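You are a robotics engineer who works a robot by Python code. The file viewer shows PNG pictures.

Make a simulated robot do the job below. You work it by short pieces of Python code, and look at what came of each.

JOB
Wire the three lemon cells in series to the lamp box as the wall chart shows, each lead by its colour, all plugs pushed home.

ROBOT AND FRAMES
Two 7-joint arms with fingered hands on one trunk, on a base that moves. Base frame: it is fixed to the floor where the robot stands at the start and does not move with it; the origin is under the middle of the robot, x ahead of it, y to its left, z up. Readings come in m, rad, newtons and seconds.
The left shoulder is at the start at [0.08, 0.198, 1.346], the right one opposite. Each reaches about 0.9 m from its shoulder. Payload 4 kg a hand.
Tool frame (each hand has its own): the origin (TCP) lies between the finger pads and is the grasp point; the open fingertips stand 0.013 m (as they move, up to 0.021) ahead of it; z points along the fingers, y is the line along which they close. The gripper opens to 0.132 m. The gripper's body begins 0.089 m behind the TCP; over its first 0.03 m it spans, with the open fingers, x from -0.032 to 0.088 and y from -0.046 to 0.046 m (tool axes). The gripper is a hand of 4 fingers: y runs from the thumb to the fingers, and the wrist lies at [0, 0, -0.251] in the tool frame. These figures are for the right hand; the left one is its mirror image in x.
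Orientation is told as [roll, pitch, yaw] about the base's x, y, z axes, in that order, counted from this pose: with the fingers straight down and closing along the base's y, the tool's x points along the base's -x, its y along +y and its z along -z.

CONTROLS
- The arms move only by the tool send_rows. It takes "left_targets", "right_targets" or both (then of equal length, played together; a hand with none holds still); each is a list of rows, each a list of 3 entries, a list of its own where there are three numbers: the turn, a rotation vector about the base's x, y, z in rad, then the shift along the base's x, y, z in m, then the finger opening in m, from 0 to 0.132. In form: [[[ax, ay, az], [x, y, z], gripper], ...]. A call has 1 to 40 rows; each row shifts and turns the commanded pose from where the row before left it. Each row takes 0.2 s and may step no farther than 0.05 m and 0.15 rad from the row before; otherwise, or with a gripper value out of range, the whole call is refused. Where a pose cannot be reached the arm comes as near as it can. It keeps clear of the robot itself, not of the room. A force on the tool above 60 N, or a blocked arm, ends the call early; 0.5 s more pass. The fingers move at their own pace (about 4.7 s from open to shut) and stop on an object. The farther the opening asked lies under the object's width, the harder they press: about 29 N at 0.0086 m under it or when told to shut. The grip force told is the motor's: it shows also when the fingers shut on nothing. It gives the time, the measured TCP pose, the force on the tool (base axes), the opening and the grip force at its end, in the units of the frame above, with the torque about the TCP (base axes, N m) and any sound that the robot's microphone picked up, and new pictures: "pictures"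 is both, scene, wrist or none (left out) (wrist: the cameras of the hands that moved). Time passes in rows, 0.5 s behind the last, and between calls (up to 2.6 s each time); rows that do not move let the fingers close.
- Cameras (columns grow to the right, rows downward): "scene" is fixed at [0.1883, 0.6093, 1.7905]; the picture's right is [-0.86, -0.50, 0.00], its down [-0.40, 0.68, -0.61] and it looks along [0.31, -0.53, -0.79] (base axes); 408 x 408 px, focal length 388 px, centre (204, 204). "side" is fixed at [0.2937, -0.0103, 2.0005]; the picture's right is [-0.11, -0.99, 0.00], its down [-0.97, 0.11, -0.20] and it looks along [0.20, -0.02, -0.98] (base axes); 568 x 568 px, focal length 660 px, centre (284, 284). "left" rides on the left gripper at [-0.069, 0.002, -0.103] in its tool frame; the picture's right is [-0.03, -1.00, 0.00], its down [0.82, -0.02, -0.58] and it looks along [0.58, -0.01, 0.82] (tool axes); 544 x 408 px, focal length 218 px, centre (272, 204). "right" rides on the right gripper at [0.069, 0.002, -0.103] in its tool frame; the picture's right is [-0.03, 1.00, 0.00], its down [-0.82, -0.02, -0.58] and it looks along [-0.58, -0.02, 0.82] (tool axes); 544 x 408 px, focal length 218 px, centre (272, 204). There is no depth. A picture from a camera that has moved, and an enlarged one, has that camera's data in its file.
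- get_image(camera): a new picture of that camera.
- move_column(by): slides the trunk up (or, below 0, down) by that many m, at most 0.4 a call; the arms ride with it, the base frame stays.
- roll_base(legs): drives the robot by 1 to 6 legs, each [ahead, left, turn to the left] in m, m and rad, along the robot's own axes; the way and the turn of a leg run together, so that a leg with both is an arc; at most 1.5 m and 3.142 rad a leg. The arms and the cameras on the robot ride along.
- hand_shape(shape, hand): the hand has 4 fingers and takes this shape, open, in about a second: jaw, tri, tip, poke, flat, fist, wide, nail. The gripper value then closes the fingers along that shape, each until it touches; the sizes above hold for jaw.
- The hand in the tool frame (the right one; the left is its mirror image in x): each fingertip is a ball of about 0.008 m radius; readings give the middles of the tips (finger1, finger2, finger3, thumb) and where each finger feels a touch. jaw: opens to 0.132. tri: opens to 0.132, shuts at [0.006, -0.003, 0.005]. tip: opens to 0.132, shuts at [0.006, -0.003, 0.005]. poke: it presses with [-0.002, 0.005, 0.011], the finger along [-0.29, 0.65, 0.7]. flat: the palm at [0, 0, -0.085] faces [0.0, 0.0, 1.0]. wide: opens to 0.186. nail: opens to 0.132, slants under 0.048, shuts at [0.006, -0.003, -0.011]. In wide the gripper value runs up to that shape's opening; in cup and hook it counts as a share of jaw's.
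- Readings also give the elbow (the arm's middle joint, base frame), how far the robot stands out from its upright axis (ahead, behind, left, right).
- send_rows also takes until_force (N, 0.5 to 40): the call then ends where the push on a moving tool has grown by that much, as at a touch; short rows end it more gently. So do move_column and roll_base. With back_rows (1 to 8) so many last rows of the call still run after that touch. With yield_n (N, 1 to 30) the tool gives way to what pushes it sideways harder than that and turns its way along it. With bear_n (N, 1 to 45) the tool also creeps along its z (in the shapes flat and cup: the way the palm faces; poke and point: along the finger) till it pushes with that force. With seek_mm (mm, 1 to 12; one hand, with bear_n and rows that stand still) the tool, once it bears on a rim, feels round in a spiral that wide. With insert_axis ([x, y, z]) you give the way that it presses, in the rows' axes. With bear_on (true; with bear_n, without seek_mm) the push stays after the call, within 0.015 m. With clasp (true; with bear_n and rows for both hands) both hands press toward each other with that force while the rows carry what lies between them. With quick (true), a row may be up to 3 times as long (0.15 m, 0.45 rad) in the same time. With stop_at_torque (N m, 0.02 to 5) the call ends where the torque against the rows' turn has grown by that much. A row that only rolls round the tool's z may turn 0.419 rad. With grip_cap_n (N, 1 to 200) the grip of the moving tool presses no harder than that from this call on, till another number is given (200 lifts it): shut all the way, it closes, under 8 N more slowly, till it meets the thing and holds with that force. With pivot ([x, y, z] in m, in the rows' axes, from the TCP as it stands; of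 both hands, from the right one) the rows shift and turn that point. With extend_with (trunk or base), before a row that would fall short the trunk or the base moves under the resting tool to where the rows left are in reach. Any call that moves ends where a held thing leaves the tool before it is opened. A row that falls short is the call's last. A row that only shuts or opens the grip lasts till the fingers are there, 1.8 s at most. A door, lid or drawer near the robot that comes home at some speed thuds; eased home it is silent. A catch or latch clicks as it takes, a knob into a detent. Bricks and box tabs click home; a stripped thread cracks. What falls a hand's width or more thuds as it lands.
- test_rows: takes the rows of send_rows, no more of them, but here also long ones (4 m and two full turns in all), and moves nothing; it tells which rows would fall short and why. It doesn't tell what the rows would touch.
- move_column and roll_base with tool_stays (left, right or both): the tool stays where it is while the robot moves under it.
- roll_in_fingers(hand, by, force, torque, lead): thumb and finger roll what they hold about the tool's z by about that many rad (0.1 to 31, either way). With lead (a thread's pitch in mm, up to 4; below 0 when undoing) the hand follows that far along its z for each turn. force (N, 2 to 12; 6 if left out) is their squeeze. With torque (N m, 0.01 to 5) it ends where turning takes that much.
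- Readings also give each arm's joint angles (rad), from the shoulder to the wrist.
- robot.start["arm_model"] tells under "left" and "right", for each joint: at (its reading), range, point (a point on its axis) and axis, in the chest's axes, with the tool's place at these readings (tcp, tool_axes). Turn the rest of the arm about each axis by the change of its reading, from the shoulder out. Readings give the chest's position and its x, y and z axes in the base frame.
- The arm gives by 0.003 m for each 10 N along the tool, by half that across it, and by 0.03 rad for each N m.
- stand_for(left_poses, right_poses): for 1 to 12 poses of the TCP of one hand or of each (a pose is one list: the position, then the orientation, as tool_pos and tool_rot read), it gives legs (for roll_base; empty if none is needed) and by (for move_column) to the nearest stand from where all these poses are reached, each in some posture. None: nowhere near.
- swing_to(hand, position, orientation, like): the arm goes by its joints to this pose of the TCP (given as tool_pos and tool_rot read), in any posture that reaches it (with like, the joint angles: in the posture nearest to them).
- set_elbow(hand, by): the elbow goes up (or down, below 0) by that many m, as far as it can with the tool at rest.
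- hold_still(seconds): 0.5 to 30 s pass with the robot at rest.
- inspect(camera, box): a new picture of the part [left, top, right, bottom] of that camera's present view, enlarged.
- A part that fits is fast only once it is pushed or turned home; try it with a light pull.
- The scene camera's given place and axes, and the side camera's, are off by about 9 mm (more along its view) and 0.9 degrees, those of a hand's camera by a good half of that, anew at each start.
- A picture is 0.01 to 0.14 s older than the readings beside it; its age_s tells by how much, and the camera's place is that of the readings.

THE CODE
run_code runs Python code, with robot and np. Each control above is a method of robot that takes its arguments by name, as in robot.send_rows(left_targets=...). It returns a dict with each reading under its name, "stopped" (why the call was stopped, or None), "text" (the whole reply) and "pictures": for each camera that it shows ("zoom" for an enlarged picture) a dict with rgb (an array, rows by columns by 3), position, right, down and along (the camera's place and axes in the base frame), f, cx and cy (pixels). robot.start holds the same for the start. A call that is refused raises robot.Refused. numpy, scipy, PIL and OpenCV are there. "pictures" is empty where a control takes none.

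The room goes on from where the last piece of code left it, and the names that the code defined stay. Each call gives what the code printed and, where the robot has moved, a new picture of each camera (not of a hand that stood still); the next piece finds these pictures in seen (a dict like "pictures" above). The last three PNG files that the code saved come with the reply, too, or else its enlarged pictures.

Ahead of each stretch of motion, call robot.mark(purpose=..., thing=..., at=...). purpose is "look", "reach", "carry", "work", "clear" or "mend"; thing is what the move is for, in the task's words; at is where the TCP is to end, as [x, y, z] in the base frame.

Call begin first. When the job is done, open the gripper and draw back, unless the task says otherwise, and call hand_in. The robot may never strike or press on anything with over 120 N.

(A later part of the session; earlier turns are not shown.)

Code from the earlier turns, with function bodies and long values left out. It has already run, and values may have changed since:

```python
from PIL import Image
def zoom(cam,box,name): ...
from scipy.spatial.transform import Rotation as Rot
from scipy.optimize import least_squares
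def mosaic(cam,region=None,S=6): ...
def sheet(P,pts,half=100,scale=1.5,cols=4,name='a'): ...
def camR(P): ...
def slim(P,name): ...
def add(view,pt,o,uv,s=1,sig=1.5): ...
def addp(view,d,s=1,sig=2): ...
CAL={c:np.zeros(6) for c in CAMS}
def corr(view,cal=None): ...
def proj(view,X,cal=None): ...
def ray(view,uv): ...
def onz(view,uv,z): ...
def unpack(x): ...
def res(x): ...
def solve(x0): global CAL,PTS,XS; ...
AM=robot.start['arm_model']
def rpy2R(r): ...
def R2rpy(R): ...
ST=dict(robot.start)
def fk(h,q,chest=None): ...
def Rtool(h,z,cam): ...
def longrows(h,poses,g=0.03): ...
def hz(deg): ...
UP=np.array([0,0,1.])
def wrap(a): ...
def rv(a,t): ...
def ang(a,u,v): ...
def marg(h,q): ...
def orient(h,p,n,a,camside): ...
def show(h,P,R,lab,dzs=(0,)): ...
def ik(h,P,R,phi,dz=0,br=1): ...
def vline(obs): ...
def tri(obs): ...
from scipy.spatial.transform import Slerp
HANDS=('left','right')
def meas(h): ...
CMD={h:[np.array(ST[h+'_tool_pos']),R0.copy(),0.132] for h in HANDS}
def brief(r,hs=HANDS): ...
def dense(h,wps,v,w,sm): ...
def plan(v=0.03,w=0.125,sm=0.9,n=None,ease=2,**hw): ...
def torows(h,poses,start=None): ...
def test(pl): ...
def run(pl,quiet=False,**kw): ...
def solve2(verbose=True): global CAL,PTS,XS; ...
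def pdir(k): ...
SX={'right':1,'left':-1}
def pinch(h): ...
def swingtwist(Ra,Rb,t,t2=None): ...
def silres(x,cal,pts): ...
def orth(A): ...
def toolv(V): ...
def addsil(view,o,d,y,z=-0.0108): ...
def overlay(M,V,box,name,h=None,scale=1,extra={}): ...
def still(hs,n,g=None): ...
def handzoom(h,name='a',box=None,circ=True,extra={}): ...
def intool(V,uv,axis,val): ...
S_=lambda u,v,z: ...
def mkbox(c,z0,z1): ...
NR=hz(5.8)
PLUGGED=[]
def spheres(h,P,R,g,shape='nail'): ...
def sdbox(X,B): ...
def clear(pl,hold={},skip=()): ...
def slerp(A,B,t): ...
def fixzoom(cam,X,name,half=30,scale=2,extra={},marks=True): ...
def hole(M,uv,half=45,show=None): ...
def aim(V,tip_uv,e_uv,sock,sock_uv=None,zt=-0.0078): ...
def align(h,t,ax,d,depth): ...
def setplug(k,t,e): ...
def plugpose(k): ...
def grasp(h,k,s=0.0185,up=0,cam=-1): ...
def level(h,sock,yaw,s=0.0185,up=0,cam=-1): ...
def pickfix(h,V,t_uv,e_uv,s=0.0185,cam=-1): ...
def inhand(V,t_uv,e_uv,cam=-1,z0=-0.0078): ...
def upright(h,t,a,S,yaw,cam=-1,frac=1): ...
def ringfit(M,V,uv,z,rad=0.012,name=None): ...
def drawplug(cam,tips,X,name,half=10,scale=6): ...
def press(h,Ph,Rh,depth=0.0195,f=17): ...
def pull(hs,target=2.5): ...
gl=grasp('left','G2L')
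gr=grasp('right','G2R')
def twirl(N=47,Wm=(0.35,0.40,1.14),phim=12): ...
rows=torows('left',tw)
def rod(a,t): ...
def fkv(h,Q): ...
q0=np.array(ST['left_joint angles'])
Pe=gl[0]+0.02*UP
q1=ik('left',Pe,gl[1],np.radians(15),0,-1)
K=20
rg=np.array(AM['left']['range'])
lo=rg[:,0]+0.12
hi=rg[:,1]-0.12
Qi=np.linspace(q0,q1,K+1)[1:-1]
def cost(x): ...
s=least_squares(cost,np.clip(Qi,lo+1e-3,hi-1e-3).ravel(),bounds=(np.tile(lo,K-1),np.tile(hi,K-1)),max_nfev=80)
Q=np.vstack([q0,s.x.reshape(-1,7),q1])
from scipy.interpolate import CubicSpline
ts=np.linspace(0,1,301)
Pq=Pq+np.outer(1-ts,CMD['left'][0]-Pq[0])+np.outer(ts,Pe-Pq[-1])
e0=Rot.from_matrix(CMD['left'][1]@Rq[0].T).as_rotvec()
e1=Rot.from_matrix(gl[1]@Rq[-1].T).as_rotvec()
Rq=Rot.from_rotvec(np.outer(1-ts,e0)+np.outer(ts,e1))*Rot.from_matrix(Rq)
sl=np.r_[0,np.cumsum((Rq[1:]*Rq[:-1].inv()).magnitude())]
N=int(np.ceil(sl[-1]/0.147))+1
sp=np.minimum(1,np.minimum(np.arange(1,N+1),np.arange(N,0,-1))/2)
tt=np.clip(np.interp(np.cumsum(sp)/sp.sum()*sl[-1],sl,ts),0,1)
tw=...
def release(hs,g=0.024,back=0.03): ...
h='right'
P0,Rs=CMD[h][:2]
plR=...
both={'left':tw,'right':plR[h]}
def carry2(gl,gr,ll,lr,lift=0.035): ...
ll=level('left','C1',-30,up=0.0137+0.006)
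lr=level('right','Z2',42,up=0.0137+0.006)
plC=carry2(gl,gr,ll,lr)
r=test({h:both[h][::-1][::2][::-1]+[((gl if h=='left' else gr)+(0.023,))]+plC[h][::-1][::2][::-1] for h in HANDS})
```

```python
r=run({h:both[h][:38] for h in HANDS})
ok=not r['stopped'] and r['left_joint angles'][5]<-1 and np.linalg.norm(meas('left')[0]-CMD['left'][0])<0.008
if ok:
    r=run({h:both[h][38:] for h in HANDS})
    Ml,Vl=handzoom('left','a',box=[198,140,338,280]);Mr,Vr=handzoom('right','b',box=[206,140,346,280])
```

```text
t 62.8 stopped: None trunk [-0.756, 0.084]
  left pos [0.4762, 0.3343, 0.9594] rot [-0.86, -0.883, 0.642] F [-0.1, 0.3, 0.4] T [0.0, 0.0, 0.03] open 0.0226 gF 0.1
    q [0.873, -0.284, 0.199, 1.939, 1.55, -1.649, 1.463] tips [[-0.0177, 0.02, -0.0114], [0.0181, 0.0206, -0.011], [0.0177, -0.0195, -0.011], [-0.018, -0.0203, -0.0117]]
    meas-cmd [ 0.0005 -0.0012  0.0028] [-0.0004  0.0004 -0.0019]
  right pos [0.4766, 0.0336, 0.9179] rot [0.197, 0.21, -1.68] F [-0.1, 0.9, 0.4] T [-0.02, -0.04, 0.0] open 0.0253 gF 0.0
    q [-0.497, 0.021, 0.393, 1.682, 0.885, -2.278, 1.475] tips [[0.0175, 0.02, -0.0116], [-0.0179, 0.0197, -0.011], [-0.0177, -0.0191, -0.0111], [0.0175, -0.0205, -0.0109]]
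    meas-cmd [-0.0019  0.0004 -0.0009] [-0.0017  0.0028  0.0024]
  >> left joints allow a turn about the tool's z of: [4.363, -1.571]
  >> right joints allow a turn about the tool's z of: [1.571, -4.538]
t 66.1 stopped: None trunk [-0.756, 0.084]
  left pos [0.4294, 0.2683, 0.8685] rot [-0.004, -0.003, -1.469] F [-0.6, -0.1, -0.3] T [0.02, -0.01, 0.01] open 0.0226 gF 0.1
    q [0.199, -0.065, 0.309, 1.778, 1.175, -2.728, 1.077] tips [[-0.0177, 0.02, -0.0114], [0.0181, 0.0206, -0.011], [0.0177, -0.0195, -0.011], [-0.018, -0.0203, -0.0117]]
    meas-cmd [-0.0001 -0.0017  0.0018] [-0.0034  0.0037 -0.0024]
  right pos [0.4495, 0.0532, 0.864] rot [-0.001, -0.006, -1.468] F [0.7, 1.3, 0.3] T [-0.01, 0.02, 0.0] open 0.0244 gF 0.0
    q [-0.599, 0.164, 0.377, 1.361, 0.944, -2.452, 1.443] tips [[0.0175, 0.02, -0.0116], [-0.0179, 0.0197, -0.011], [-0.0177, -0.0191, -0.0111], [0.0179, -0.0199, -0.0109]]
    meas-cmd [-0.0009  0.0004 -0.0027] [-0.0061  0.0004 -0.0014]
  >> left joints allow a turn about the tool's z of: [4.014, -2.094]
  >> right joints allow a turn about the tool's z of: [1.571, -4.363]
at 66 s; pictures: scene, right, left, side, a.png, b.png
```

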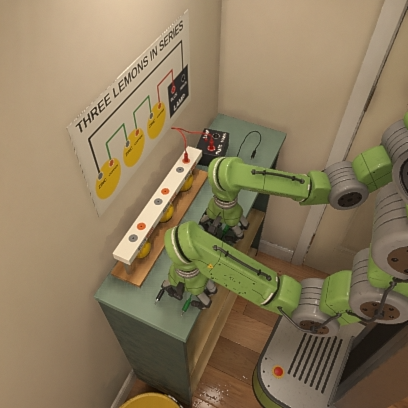

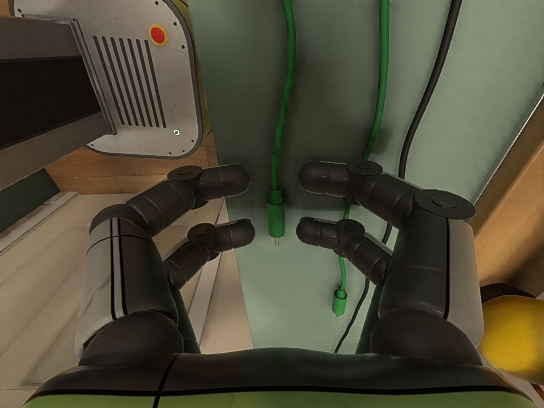

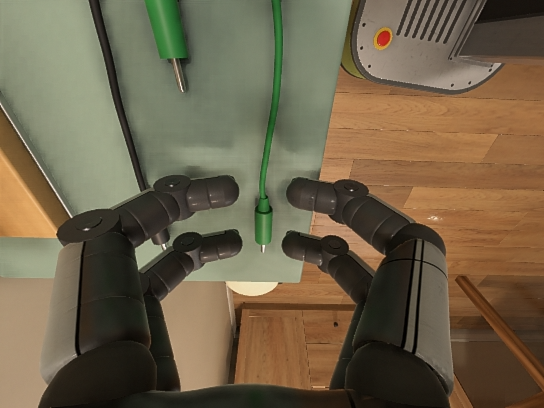

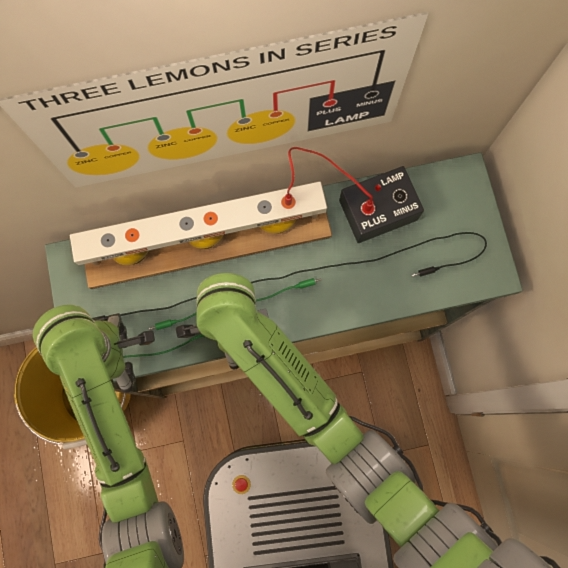

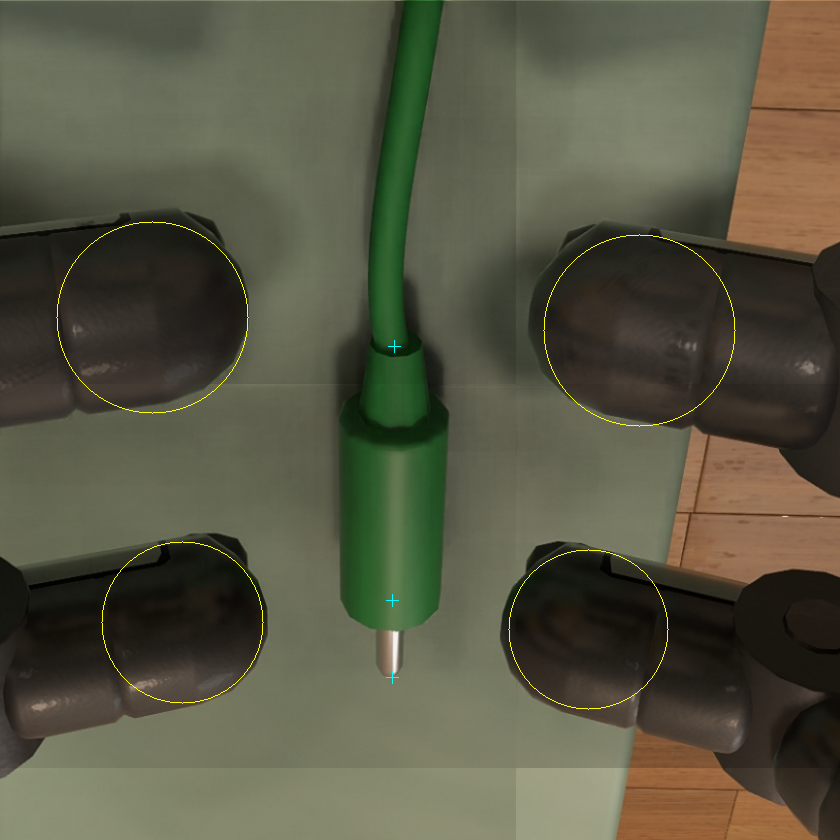

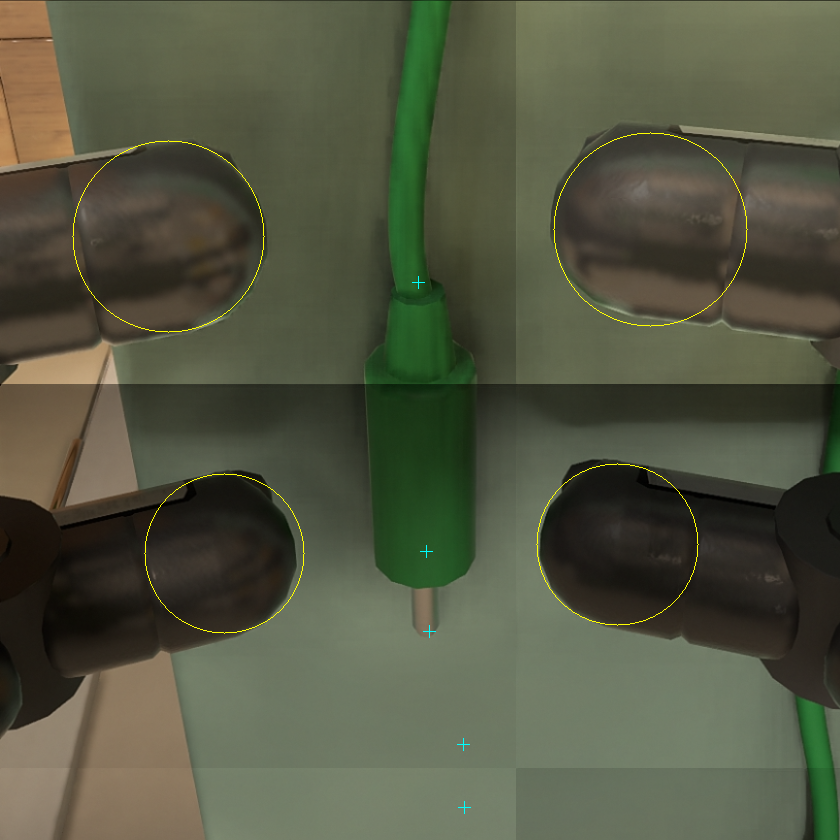

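```python
OL=np.array((1188,840));OR=np.array((1236,840))
addsil(Vl,OL,[[(247,310),(245,335),(232,365),(212,390),(175,404)],[(530,320),(533,352),(548,380),(572,402),(610,420)],[(267,622),(264,650),(248,675),(228,692),(195,703)],[(501,630),(506,660),(522,684),(545,702),(575,712)]],0.0199)
add(Vl,'G2L_t',OL,(390,675),1,2.5);add(Vl,'G2L_e',OL,(396,345),1,2.5);add(Vl,'G1L_t',(0,0),(185.3*6,92*6),1,6)
add(Vr,'G2R_t',OR,(426,634),1,2.5);add(Vr,'G2R_e',OR,(417,293),1,2.5)
solve2(False);print(np.round(silres(None,CAL,PTS),1))
for h,V in(('left',Vl),('right',Vr)): print(h,toolv(V)[0]-CMD[h][0])
def pickfix(h,V,t_uv,e_uv,s=0.019,cam=-1):
    P,R,g=CMD[h];dz=(toolv(V)[0][2]+meas(h)[0][2]-2*P[2])/3;zt=P[2]+dz-XS[24]
    t=intool(V,np.array(t_uv)+0.5,2,zt);e=intool(V,np.array(e_uv)+0.5,2,zt);L=np.linalg.norm(t-e)
    p=R@(t-e)/L;p[2]=0;m=P+R@(t+e)/2;f=m+p*(0.0514/2-0.0137)
    Rn=orient(h,p,-UP,0,cam);Pn=f-s*p-Rn@np.array([0.018*SX[h]*cam,0,0]);Pn[2]=0.8463-dz
    print(h,'t',t,'e',e,'len',round(L,4),'shift',Pn-P,'turn',np.degrees(Rot.from_matrix(Rn@R.T).as_rotvec()));return Pn,Rn
G={'left':pickfix('left',Vl,OL+(390,675),OL+(396,345)),'right':pickfix('right',Vr,OR+(426,634),OR+(417,293))}
```

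```text
cost 40.16912529339028 318 z [0.8553 0.9669 0.909  0.0137 0.0376] [0.0005 0.0005 0.0006 0.0002 0.0002]
side [ 0.0002  0.001  -0.0007 -0.0015 -0.0043  0.0074] [0.0028 0.0033 0.0015 0.0029 0.0024 0.0014]
scene [-0.0016  0.0033 -0.0091  0.0012 -0.0016 -0.0076] [0.0027 0.0022 0.002  0.0019 0.0024 0.002 ]
right [-0.0012  0.0011 -0.004  -0.0042 -0.0046  0.0065] [0.0003 0.0003 0.0005 0.0022 0.0017 0.0016]
left [ 0.0049 -0.0059 -0.0041  0.0021  0.0034 -0.0063] [0.0004 0.0005 0.0007 0.0036 0.003  0.0027]
[-0.8 -0.8 -0.4 -0.4 -0.2  0.1  0.2 -0.  -0.7 -0.8  0.3  0.1  0.7  0.9  1.   0.1  0.1 -0.1 -0.  -0.3  0.1  0.2  0.1  0.5 -0.2  0.3  0.3 -0.  -0.3 -0.1  0.2
  0.7  0.4  0.3 -0.2  0.9  0.9  0.4 -0.  -0.3]
left [-0.0003 -0.0026  0.0023]
right [-0.0009  0.0006 -0.0024]
left t [0.0509 0.0001 0.0128] e [ 0.0002 -0.0001  0.0128] len 0.0507 shift [-0.0001  0.0005 -0.0218] turn [ 0.     -0.     -0.1796]
right t [-0.0517  0.0006  0.0097] e [-0.001   0.0007  0.0097] len 0.0506 shift [ 0.0008 -0.0013 -0.0187] turn [ 0.      0.     -0.0978]
at 66 s; pictures: none, as the robot has not moved
```

```python
def pickfix(h,V,t_uv,e_uv,s=0.019,cam=-1):
    P,R,g=CMD[h];z0=P[2]-XS[24]
    te=lambda z:(intool(V,np.array(t_uv)+0.5,2,z),intool(V,np.array(e_uv)+0.5,2,z))
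    t,e=te(z0);zl=(z0+0.107)*0.0515/np.linalg.norm(t-e)-0.107
    zt=0.5*zl+0.5*(z0+(toolv(V)[0][2]+meas(h)[0][2]-2*P[2])/4);dz=zt-z0
    t,e=te(zt);L=np.linalg.norm(t-e)
    p=R@(t-e)/L;p[2]=0;m=P+R@(t+e)/2;f=m+p*(0.0514/2-0.0137)
    Rn=orient(h,p,-UP,0,cam);Pn=f-s*p-Rn@np.array([0.018*SX[h]*cam,0,0]);Pn[2]=0.8466-dz
    print(h,'t',t,'e',e,'len',round(L,4),'shift',Pn-P,'turn',np.degrees(Rot.from_matrix(Rn@R.T).as_rotvec()));return Pn,Rn
G={'left':pickfix('left',Vl,OL+(390,675),OL+(396,345)),'right':pickfix('right',Vr,OR+(426,634),OR+(417,293))}
def pinchup(G):
    r=run(plan(v=0.008,ease=1,sm=0.5,**{h:[(P+0.011*UP,R),(P,R)] for h,(P,R) in G.items()}))
    if r['stopped'] or any(abs(r[h+'_force'][2])>9 for h in G): return r
    r=run({h:still([h],2)[h]+still([h],2,0.0)[h] for h in G},bear_n=3,grip_cap_n=14)
    for h in G: CMD[h][0]=G[h][0]+0.0005*UP
    return r
r=pinchup(G)
BL=[203,160,323,320];BR=[216,150,336,310];OL=6*np.array(BL[:2]);OR=6*np.array(BR[:2])
Ml,Vl=handzoom('left','a',box=BL,circ=False);Mr,Vr=handzoom('right','b',box=BR,circ=False)
```

```text
left t [0.0517 0.0001 0.0135] e [ 0.0007 -0.      0.0135] len 0.0511 shift [-0.0002  0.0012 -0.0222] turn [ 0.     -0.     -0.1796]
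right t [-0.0529  0.0006  0.0109] e [-0.0018  0.0007  0.0109] len 0.0512 shift [ 0.0009 -0.0023 -0.0196] turn [ 0.      0.     -0.0978]
t 67.4 stopped: None trunk [-0.753, 0.087]
  left pos [0.4284, 0.2684, 0.8477] rot [-0.004, -0.004, -1.467] F [-0.1, 0.2, -0.1] T [0.0, -0.01, -0.02] open 0.0226 gF 0.0
    q [0.202, -0.038, 0.218, 1.787, 1.056, -2.585, 0.953] tips [[-0.0177, 0.02, -0.0114], [0.0181, 0.0206, -0.011], [0.0177, -0.0195, -0.011], [-0.018, -0.0203, -0.0117]]
    meas-cmd [-0.0009 -0.0028  0.0032] [-0.0044  0.0036  0.0027]
  right pos [0.4498, 0.0503, 0.8462] rot [-0.001, -0.006, -1.468] F [0.2, -0.1, 3.2] T [0.02, 0.01, 0.01] open 0.0244 gF 0.0
    q [-0.593, 0.171, 0.33, 1.354, 0.88, -2.361, 1.372] tips [[0.0175, 0.02, -0.0116], [-0.0179, 0.0197, -0.011], [-0.0177, -0.0191, -0.0111], [0.0186, -0.0194, -0.0111]]
    meas-cmd [-0.0015 -0.0002 -0.0009] [-0.0061  0.0004  0.0003]
  >> right_touch: [[0.0196, 0.0181, -0.0033], [-0.0171, 0.0178, -0.0035], [-0.0167, -0.0166, -0.0031], [0.0179, -0.0187, -0.0029]]
  >> left joints allow a turn about the tool's z of: [4.014, -2.094]
  >> right joints allow a turn about the tool's z of: [1.745, -4.363]
t 69.7 stopped: None trunk [-0.753, 0.087]
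  left pos [0.4286, 0.269, 0.847] rot [-0.004, -0.005, -1.467] F [-0.2, -1.1, 0.9] T [-0.01, -0.01, -0.01] open 0.0029 gF 14.2
    q [0.202, -0.04, 0.215, 1.785, 1.047, -2.576, 0.944] tips [[-0.0177, 0.0057, -0.0115], [0.0183, 0.0113, -0.0118], [0.0183, -0.0115, -0.0123], [-0.0185, -0.0071, -0.011]]
    meas-cmd [-0.0007 -0.0022  0.0025] [-0.0054  0.0035  0.0027]
  right pos [0.4496, 0.0503, 0.8463] rot [-0.003, -0.006, -1.468] F [0.6, -0.1, 0.7] T [-0.02, -0.02, 0.02] open 0.0026 gF 14.7
    q [-0.593, 0.169, 0.332, 1.356, 0.883, -2.365, 1.375] tips [[0.0178, 0.0053, -0.0106], [-0.0174, 0.0113, -0.0122], [-0.0179, -0.0107, -0.012], [0.0179, -0.0077, -0.0114]]
    meas-cmd [-0.0017 -0.0002 -0.0008] [-0.0063  0.0024  0.0003]
  >> left_mean force: [0.09, 0.18, 2.69]
  >> left_touch: [[-0.0179, 0.0055, -0.0029], [0.0187, 0.0066, -0.0119], [0.0173, -0.0064, -0.0115], [-0.0175, -0.0073, -0.0029]]
  >> right_mean force: [-0.13, -0.03, 3.32]
  >> right_touch: [[0.0179, 0.005, -0.0033], [-0.0185, 0.0055, -0.011], [-0.0181, -0.0063, -0.0112], [0.0177, -0.0083, -0.0035]]
  >> left joints allow a turn about the tool's z of: [3.84, -2.269]
  >> right joints allow a turn about the tool's z of: [1.745, -4.363]
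at 70 s; pictures: scene, right, left, side, a.png, b.png
```

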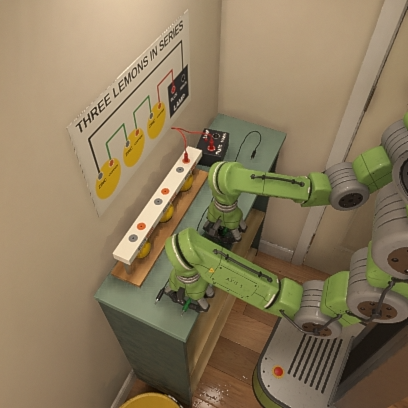

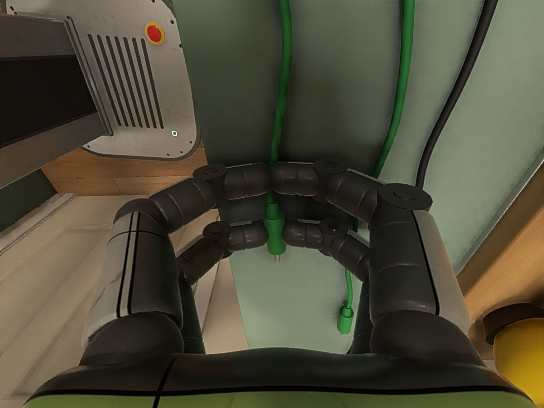

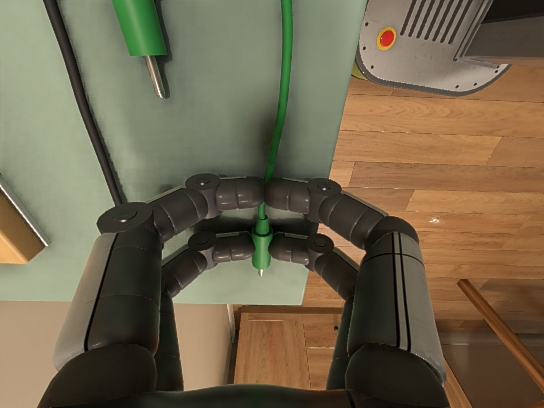

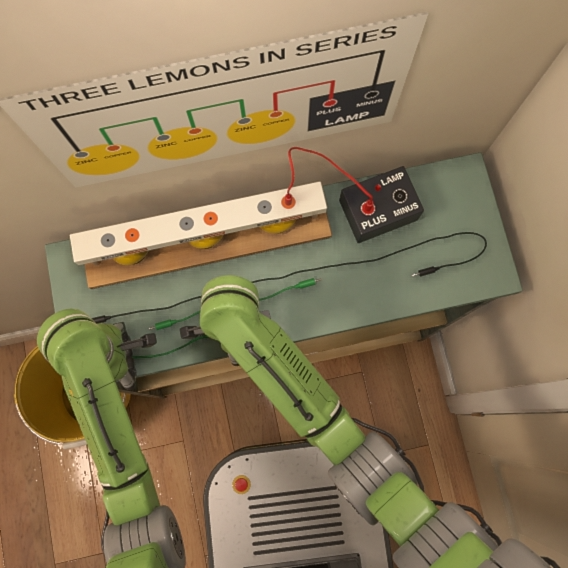

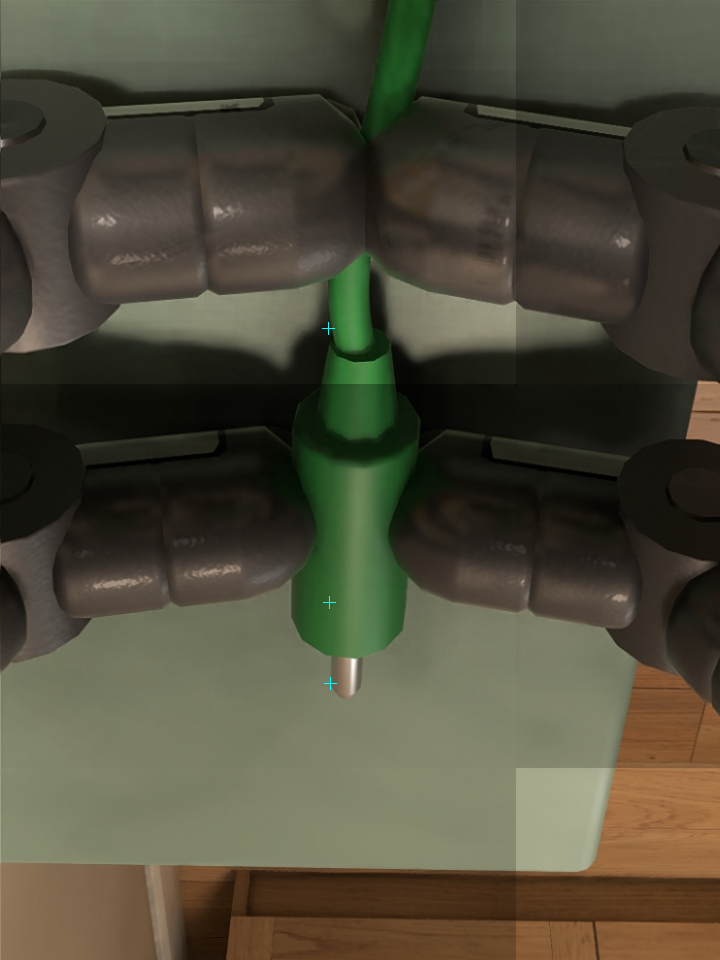

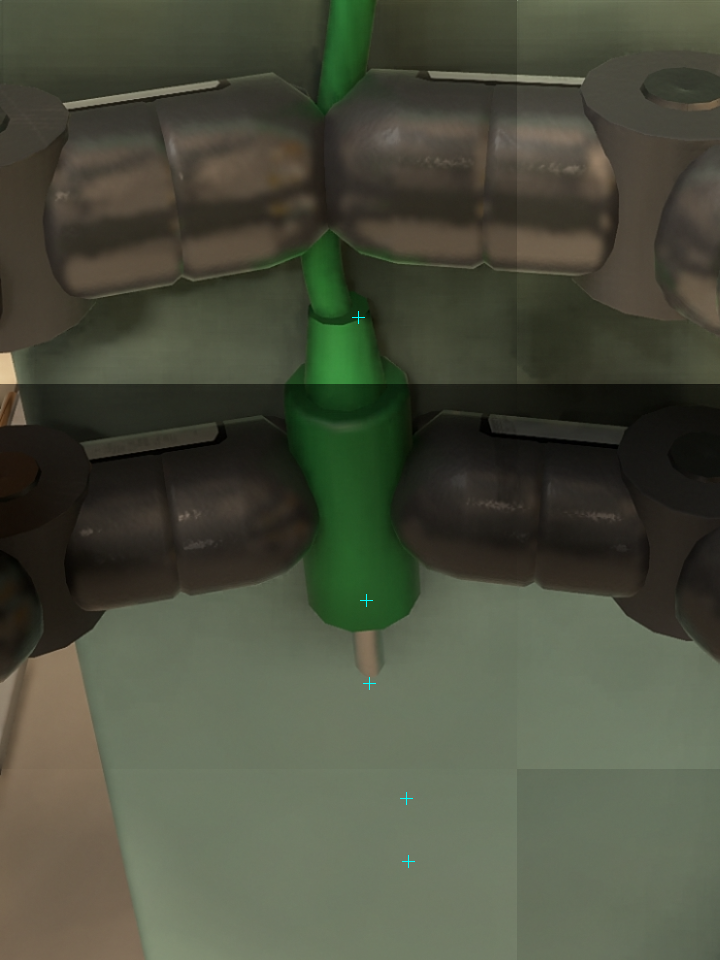

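```python
IH={'left':inhand(Vl,OL+(346,696),OL+(359,344)),'right':inhand(Vr,OR+(369,673),OR+(339,308))}
ll=upright('left',*IH['left'],PTS['C1']+0.007*UP,-30);lr=upright('right',*IH['right'],PTS['Z2']+0.007*UP,42)
def carry2(ll,lr,spans=(0.174,0.158,0.132,0.098),lift=0.03):
    w={h:[(CMD[h][0]+lift*UP,CMD[h][1],None,0.009)] for h in HANDS};L={'left':ll,'right':lr}
    for t,sp in zip((0.25,0.5,0.75,1),spans):
        X={};R={}
        for h in HANDS:
            A=w[h][0][0];B=L[h][0]+0.02*UP-0.012*NR;X[h]=A*(1-t)+B*t+0.03*np.sin(np.pi*t)*UP;R[h]=swingtwist(CMD[h][1],L[h][1],t)
        d=X['left']+R['left']@[-0.018,0,-0.008]-X['right']-R['right']@[0.018,0,-0.008];n=np.linalg.norm(d)
        for h in HANDS: w[h].append((X[h]-SX[h]*d/n*(sp-n)/2,R[h]))
    for h in HANDS: w[h].append((*L[h],None,0.012))
    pl_=plan(**w)
    print('cord span',np.round([np.linalg.norm(a[0]+a[1]@[-0.018,0,-0.008]-b[0]-b[1]@[0.018,0,-0.008]) for a,b in zip(pl_['left'],pl_['right'])],3));return pl_
plC=carry2(ll,lr);clear(plC,{'left':1,'right':1});r=test(plC)
if 'every row' in r['text']:
    robot.mark(purpose='carry',thing='green lead to the first copper and second zinc sockets',at=ll[0].tolist())
    r=run(plC)
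    Ml,Vl=handzoom('left','a',box=BL,circ=False);Mr,Vr=handzoom('right','b',box=BR,circ=False)
    o_si=fixzoom('side',(PTS['C1']+PTS['Z2'])/2+0.03*UP,'c',65,1.2)
```

```text
left tip [ 0.0515  0.001  -0.0081] end [-0.0001 -0.     -0.0076] axis [ 0.9998  0.0198 -0.0101]
right tip [-0.0498  0.0006 -0.0076] end [ 0.0018 -0.0012 -0.0079] axis [-0.9994  0.0348  0.0075]
cord span [0.186 0.186 0.186 0.185 0.184 0.181 0.178 0.175 0.171 0.167 0.163 0.158 0.152 0.146 0.139 0.132 0.124 0.115 0.107 0.1   0.095 0.093 0.092]
clearance of 23 {('left', 'rail'): (0.0081, 22), ('left', 'table'): (0.0016, 0), ('right', 'rail'): (0.0063, 22), ('right', 'table'): (0.0042, 0), 'hands': (0.0265, 22)}
23 rows: every row is in reach
left fingertips at the last pose, as now bent (base frame): [[0.613, 0.211, 1.045], [0.614, 0.215, 1.009], [0.603, 0.196, 1.009], [0.606, 0.2, 1.045]]
right fingertips at the last pose, as now bent (base frame): [[0.623, 0.109, 1.041], [0.625, 0.104, 1.005], [0.61, 0.121, 1.006], [0.614, 0.118, 1.041]]
t 75.4 stopped: None trunk [-0.753, 0.087]
  left pos [0.6186, 0.1997, 1.027] rot [-1.891, -1.549, 1.369] F [0.6, -0.3, 0.0] T [0.04, 0.0, -0.01] open 0.0004 gF 13.8
    q [0.38, -0.04, 0.084, 1.698, 1.735, -1.066, 0.517] tips [[-0.0186, 0.0058, -0.0105], [0.0183, 0.0113, -0.0118], [0.0183, -0.0115, -0.0123], [-0.0186, -0.007, -0.0105]]
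    meas-cmd [-0.0017 -0.0027  0.0015] [0.0008 0.0033 0.0016]
  right pos [0.6249, 0.1188, 1.0219] rot [-1.238, 1.531, 2.636] F [-0.1, -0.6, -0.3] T [0.02, -0.02, 0.02] open 0.0018 gF 14.1
    q [-0.393, 0.117, 0.031, 1.576, 1.248, -0.436, 0.606] tips [[0.0178, 0.0053, -0.0106], [-0.0174, 0.0113, -0.0122], [-0.0179, -0.0107, -0.012], [0.0181, -0.0068, -0.0107]]
    meas-cmd [-0.0044 -0.0022 -0.0017] [-0.0016  0.006  -0.0005]
  >> left_touch: [-, [0.0198, 0.0063, -0.0098], [0.0181, -0.0054, -0.0096], -]
  >> right_touch: [-, [-0.0189, 0.0057, -0.0106], [-0.0182, -0.0057, -0.0109], -]
  >> left joints allow a turn about the tool's z of: [3.491, -2.443]
  >> right joints allow a turn about the tool's z of: [3.665, -3.491]
side origin 540 954 scale 1.2
at 75 s; pictures: scene, right, left, side, a.png, b.png, c.png
```

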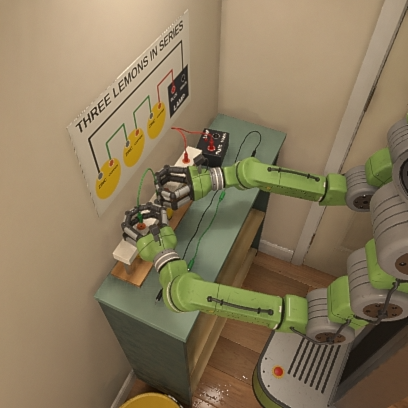

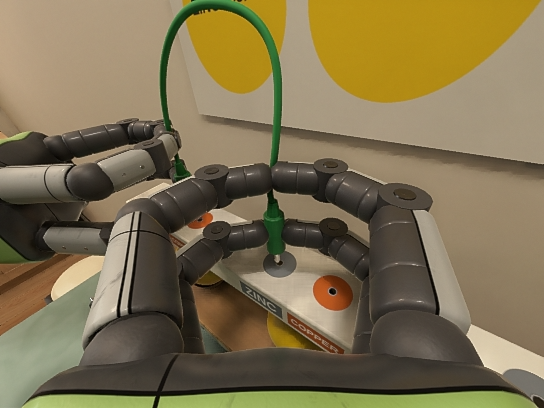

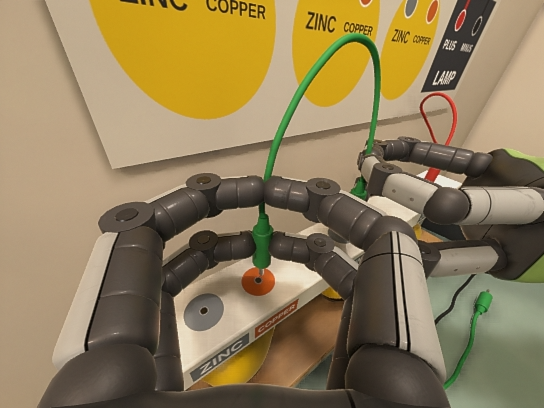

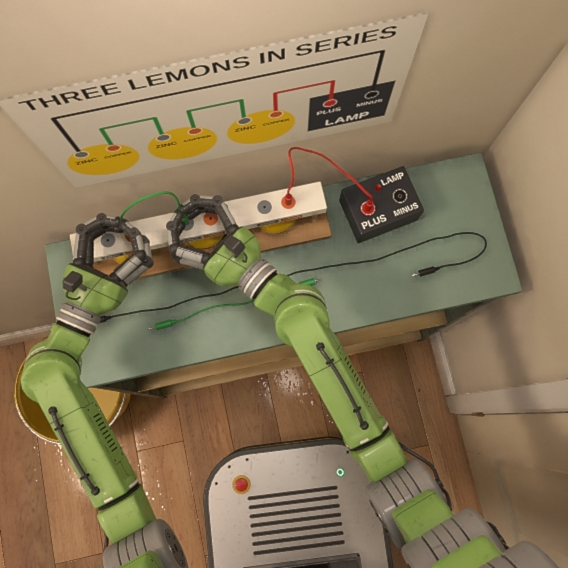

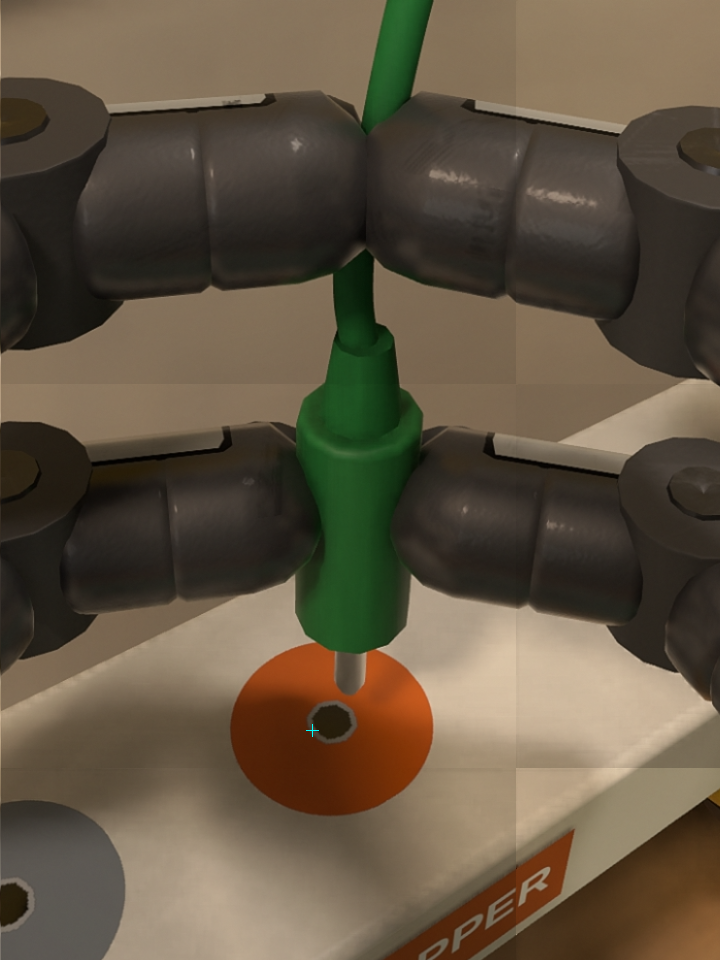

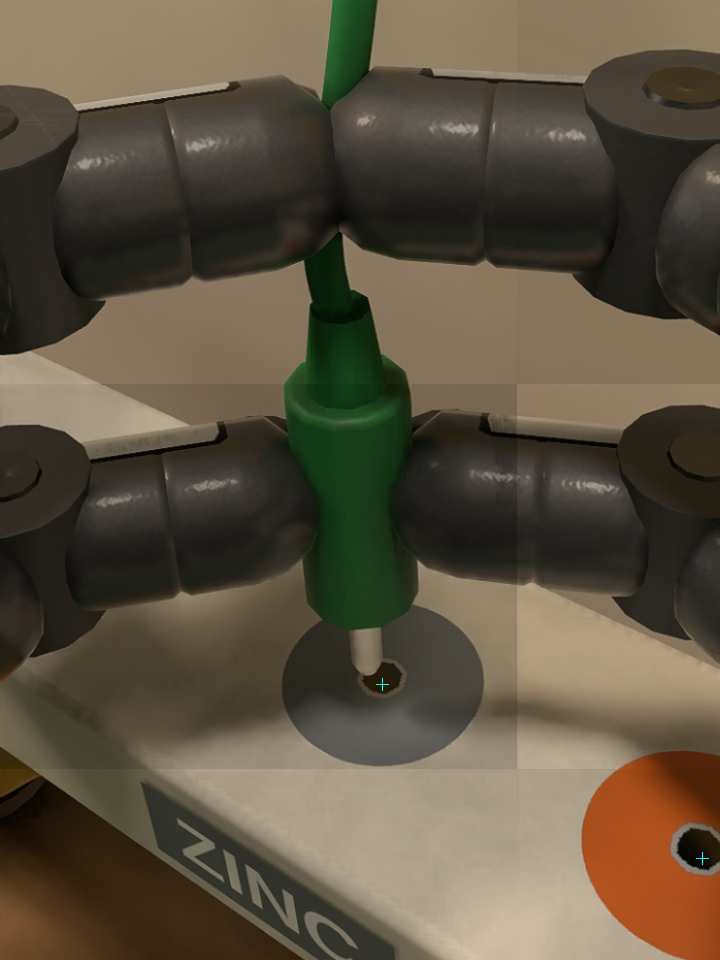

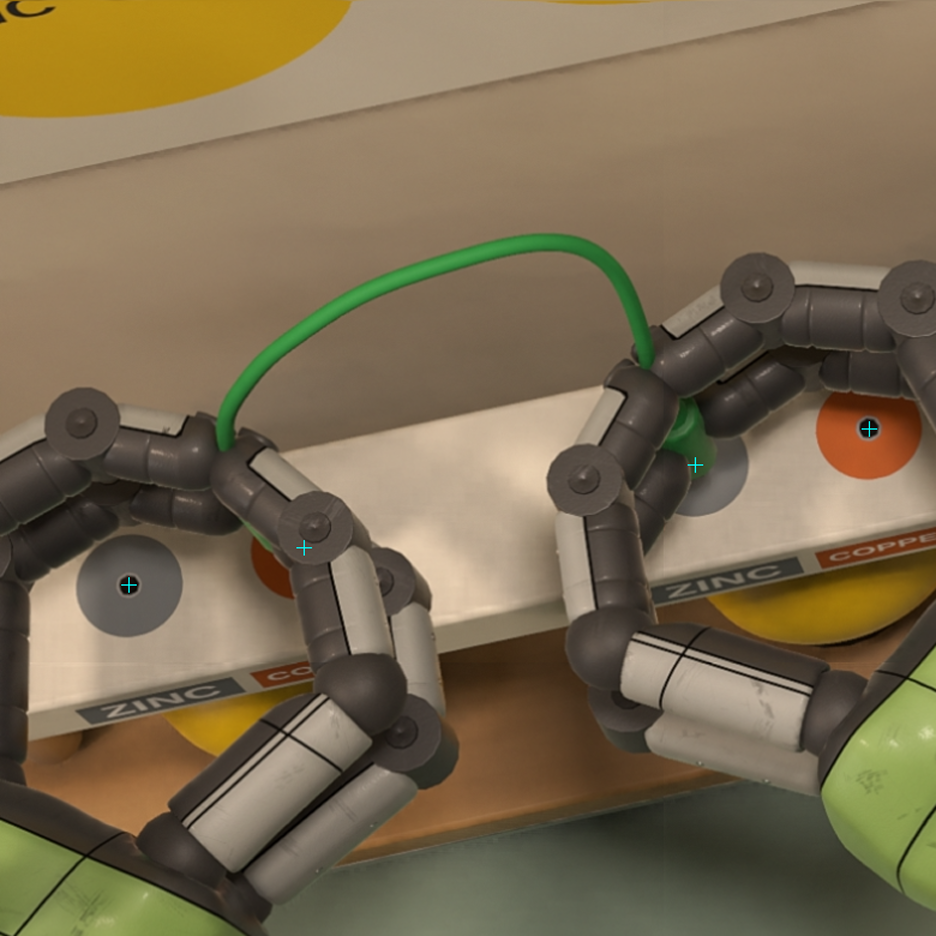

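```python
def aim2(h,M,V,O,t_uv,e_uv,s_uv,sock,z0):
    t,a=inhand(V,O+t_uv,O+e_uv,z0=z0);Cc,S=ringfit(M,V,O+s_uv,PTS[sock][2]);P,R=toolv(V);d=S-P-R@t
    print(h,'tip->socket',d,'in tool',R.T@d,'axis',R@a);Ph,Rh=align(h,t,R@a,d,0)
    return dict(P=Ph,R=Rh,t=t,a=a,d=d,T=PTS[sock]-d,A=R@a)
A={'left':aim2('left',Ml,Vl,OL,(350,692),(364,339),(332,722),'C1',-0.0076),'right':aim2('right',Mr,Vr,OR,(367,672),(339,305),(382,678),'Z2',-0.008)}
drawplug('side',[(A['right']['T'],A['right']['A'])],PTS['Z2']+0.025*UP,'a')
drawplug('scene',[(A['left']['T'],A['left']['A'])],PTS['C1']+0.025*UP,'b')
```

```text
left tip [ 0.0511  0.0005 -0.0079] end [-0.0005 -0.0005 -0.0074] axis [ 0.9998  0.0198 -0.0097]
ring r 0.0121 inliers 107 plane [0.6136 0.2036 0.9669] by size [0.6129 0.204  0.968 ] hole [0.6137 0.2035 0.9669]
left tip->socket [ 0.0016  0.0014 -0.0067] in tool [0.0067 0.0021 0.0006] axis [-0.0027  0.0005 -1.    ]
right tip [-0.0493  0.0004 -0.0078] end [ 0.0023 -0.0011 -0.0081] axis [-0.9995  0.0301  0.0068]
ring r 0.01196 inliers 101 plane [0.6233 0.117  0.9669] by size [0.6235 0.1172 0.9665] hole [0.6234 0.1171 0.9669]
right tip->socket [ 0.0033  0.0009 -0.0051] in tool [-0.005   0.0017  0.0031] axis [-0.0095  0.0018 -1.    ]
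at 75 s; pictures: a.png, b.png
```

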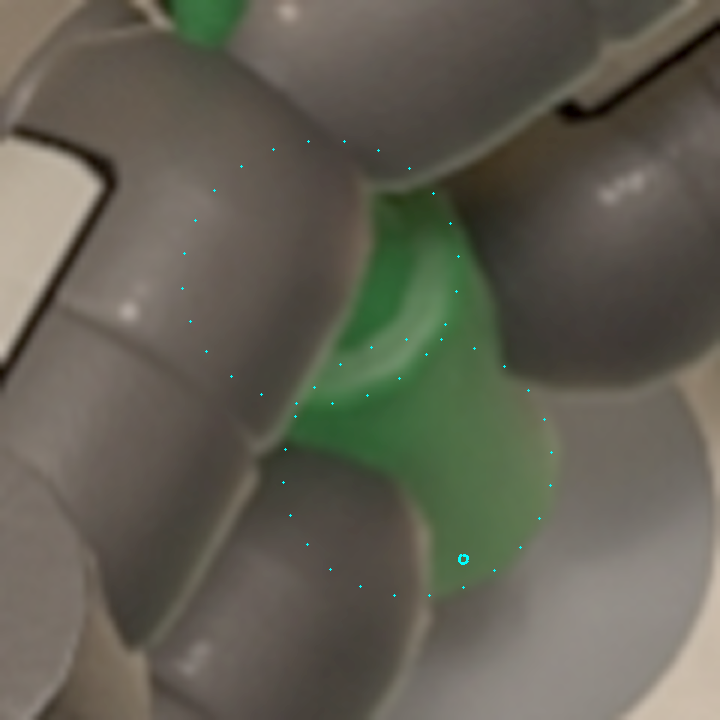

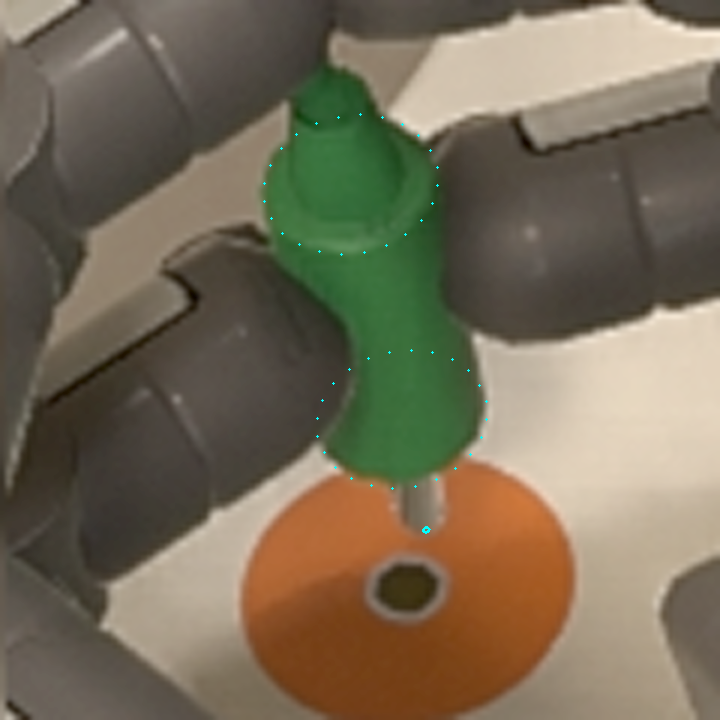

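```python
def enter(A):
    return run(plan(v=0.0018,ease=0,sm=0.3,**{h:[(a['P']+0.0025*UP,a['R']),(a['P']-0.003*UP,a['R'])] for h,a in A.items()}),until_force=4)
def closeup(hs):
    ims=[]
    for h in hs:
        b=[223,190,303,310] if h=='left' else [236,180,316,300];M=mosaic(h,b);ims.append(M['rgb'][6*b[1]:6*b[3],6*b[0]:6*b[2]])
    Image.fromarray(np.hstack(ims)).save('a.png')
robot.mark(purpose='work',thing='green lead plugs into the first copper and second zinc sockets',at=(A['left']['P']-0.014*UP).tolist())
r=enter(A);closeup(HANDS)
```

```text
t 77.1 stopped: None trunk [-0.753, 0.087]
  left pos [0.621, 0.2008, 1.0163] rot [-1.903, -1.55, 1.38] F [0.5, -0.2, 0.1] T [0.01, 0.02, 0.0] open 0.0004 gF 14.2
    q [0.379, -0.028, 0.07, 1.669, 1.758, -1.061, 0.475] tips [[-0.0186, 0.0058, -0.0105], [0.0183, 0.0113, -0.0118], [0.0183, -0.0115, -0.0123], [-0.0186, -0.007, -0.0105]]
    meas-cmd [-0.0008 -0.003   0.0005] [0.0022 0.0056 0.0006]
  right pos [0.6301, 0.1215, 1.0159] rot [-1.304, 1.543, 2.573] F [0.2, -0.3, -0.2] T [0.0, -0.01, 0.03] open 0.0016 gF 14.1
    q [-0.394, 0.143, 0.003, 1.552, 1.319, -0.421, 0.511] tips [[0.0178, 0.0054, -0.0099], [-0.0174, 0.0113, -0.0122], [-0.0179, -0.0107, -0.012], [0.0181, -0.0068, -0.0107]]
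    meas-cmd [-0.002  -0.0005  0.0003] [-0.004   0.004   0.0024]
  >> left_touch: [-, [0.0184, 0.006, -0.0102], [0.0182, -0.0065, -0.0104], -]
  >> right_touch: [-, [-0.0181, 0.0055, -0.0095], [-0.0174, -0.0058, -0.0099], -]
  >> left joints allow a turn about the tool's z of: [3.491, -2.618]
  >> right joints allow a turn about the tool's z of: [3.665, -3.491]
at 77 s; pictures: scene, right, left, side, a.png
```

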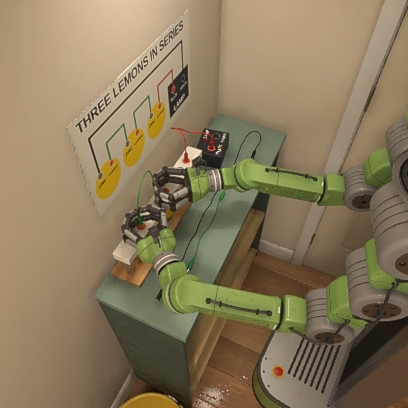

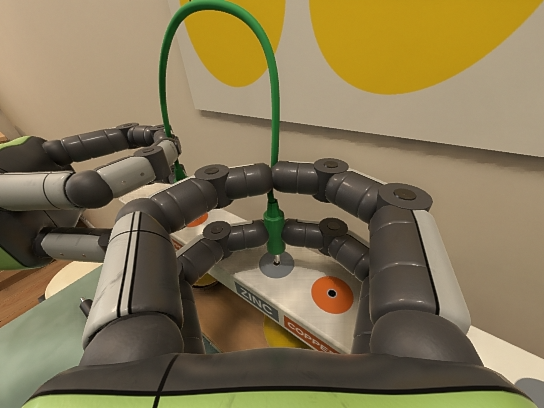

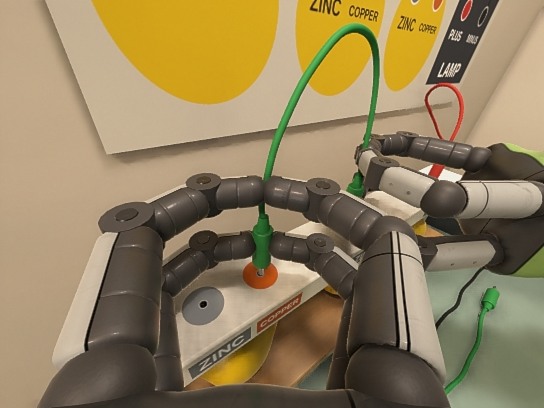

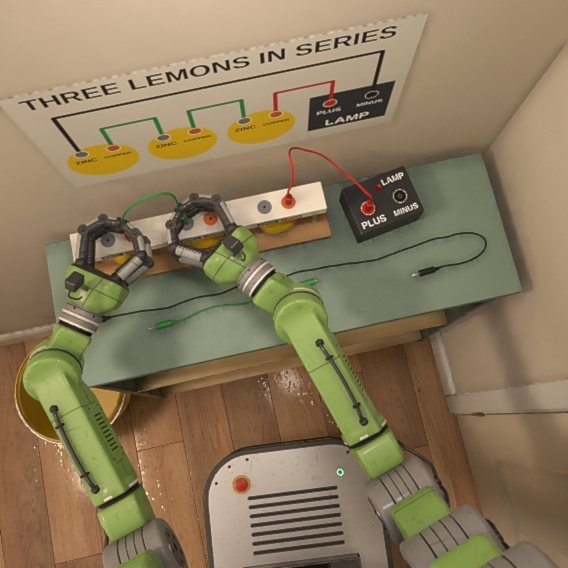

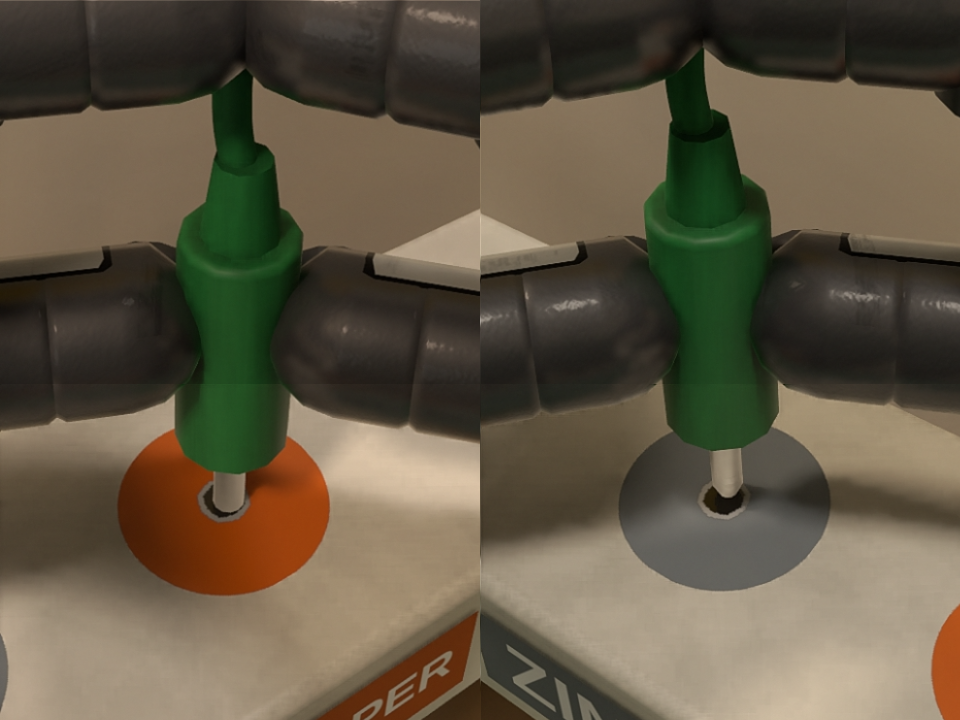

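```python
Ml=mosaic('left',BL);Vl=slim(Ml,'left');Mr=mosaic('right',BR);Vr=slim(Mr,'right')
A={'left':aim2('left',Ml,Vl,OL,(349,692),(364,339),(344,680),'C1',-0.0076),'right':aim2('right',Mr,Vr,OR,(368,674),(340,306),(364,679),'Z2',-0.008)}
drawplug('side',[(A['right']['T'],A['right']['A'])],PTS['Z2']+0.025*UP,'a')
```

```text
left tip [ 0.0511  0.0006 -0.0079] end [-0.0005 -0.0005 -0.0074] axis [ 0.9997  0.0221 -0.0098]
ring r 0.01215 inliers 100 plane [0.615  0.2055 0.9669] by size [0.6139 0.2061 0.9684] hole [0.6151 0.2054 0.9669]
left tip->socket [-0.0004  0.001   0.0031] in tool [-0.0031  0.0006 -0.0008] axis [ 0.0008  0.003  -1.    ]
right tip [-0.0495  0.0005 -0.0079] end [ 0.0021 -0.0011 -0.008 ] axis [-0.9995  0.0305  0.0023]
ring r 0.01214 inliers 103 plane [0.6235 0.1167 0.9669] by size [0.6226 0.1159 0.9683] hole [0.6235 0.1167 0.9669]
right tip->socket [-0.0015 -0.0007  0.0011] in tool [ 0.0011 -0.0005 -0.0016] axis [ 0.0012 -0.0067 -1.    ]
at 77 s; pictures: a.png
```

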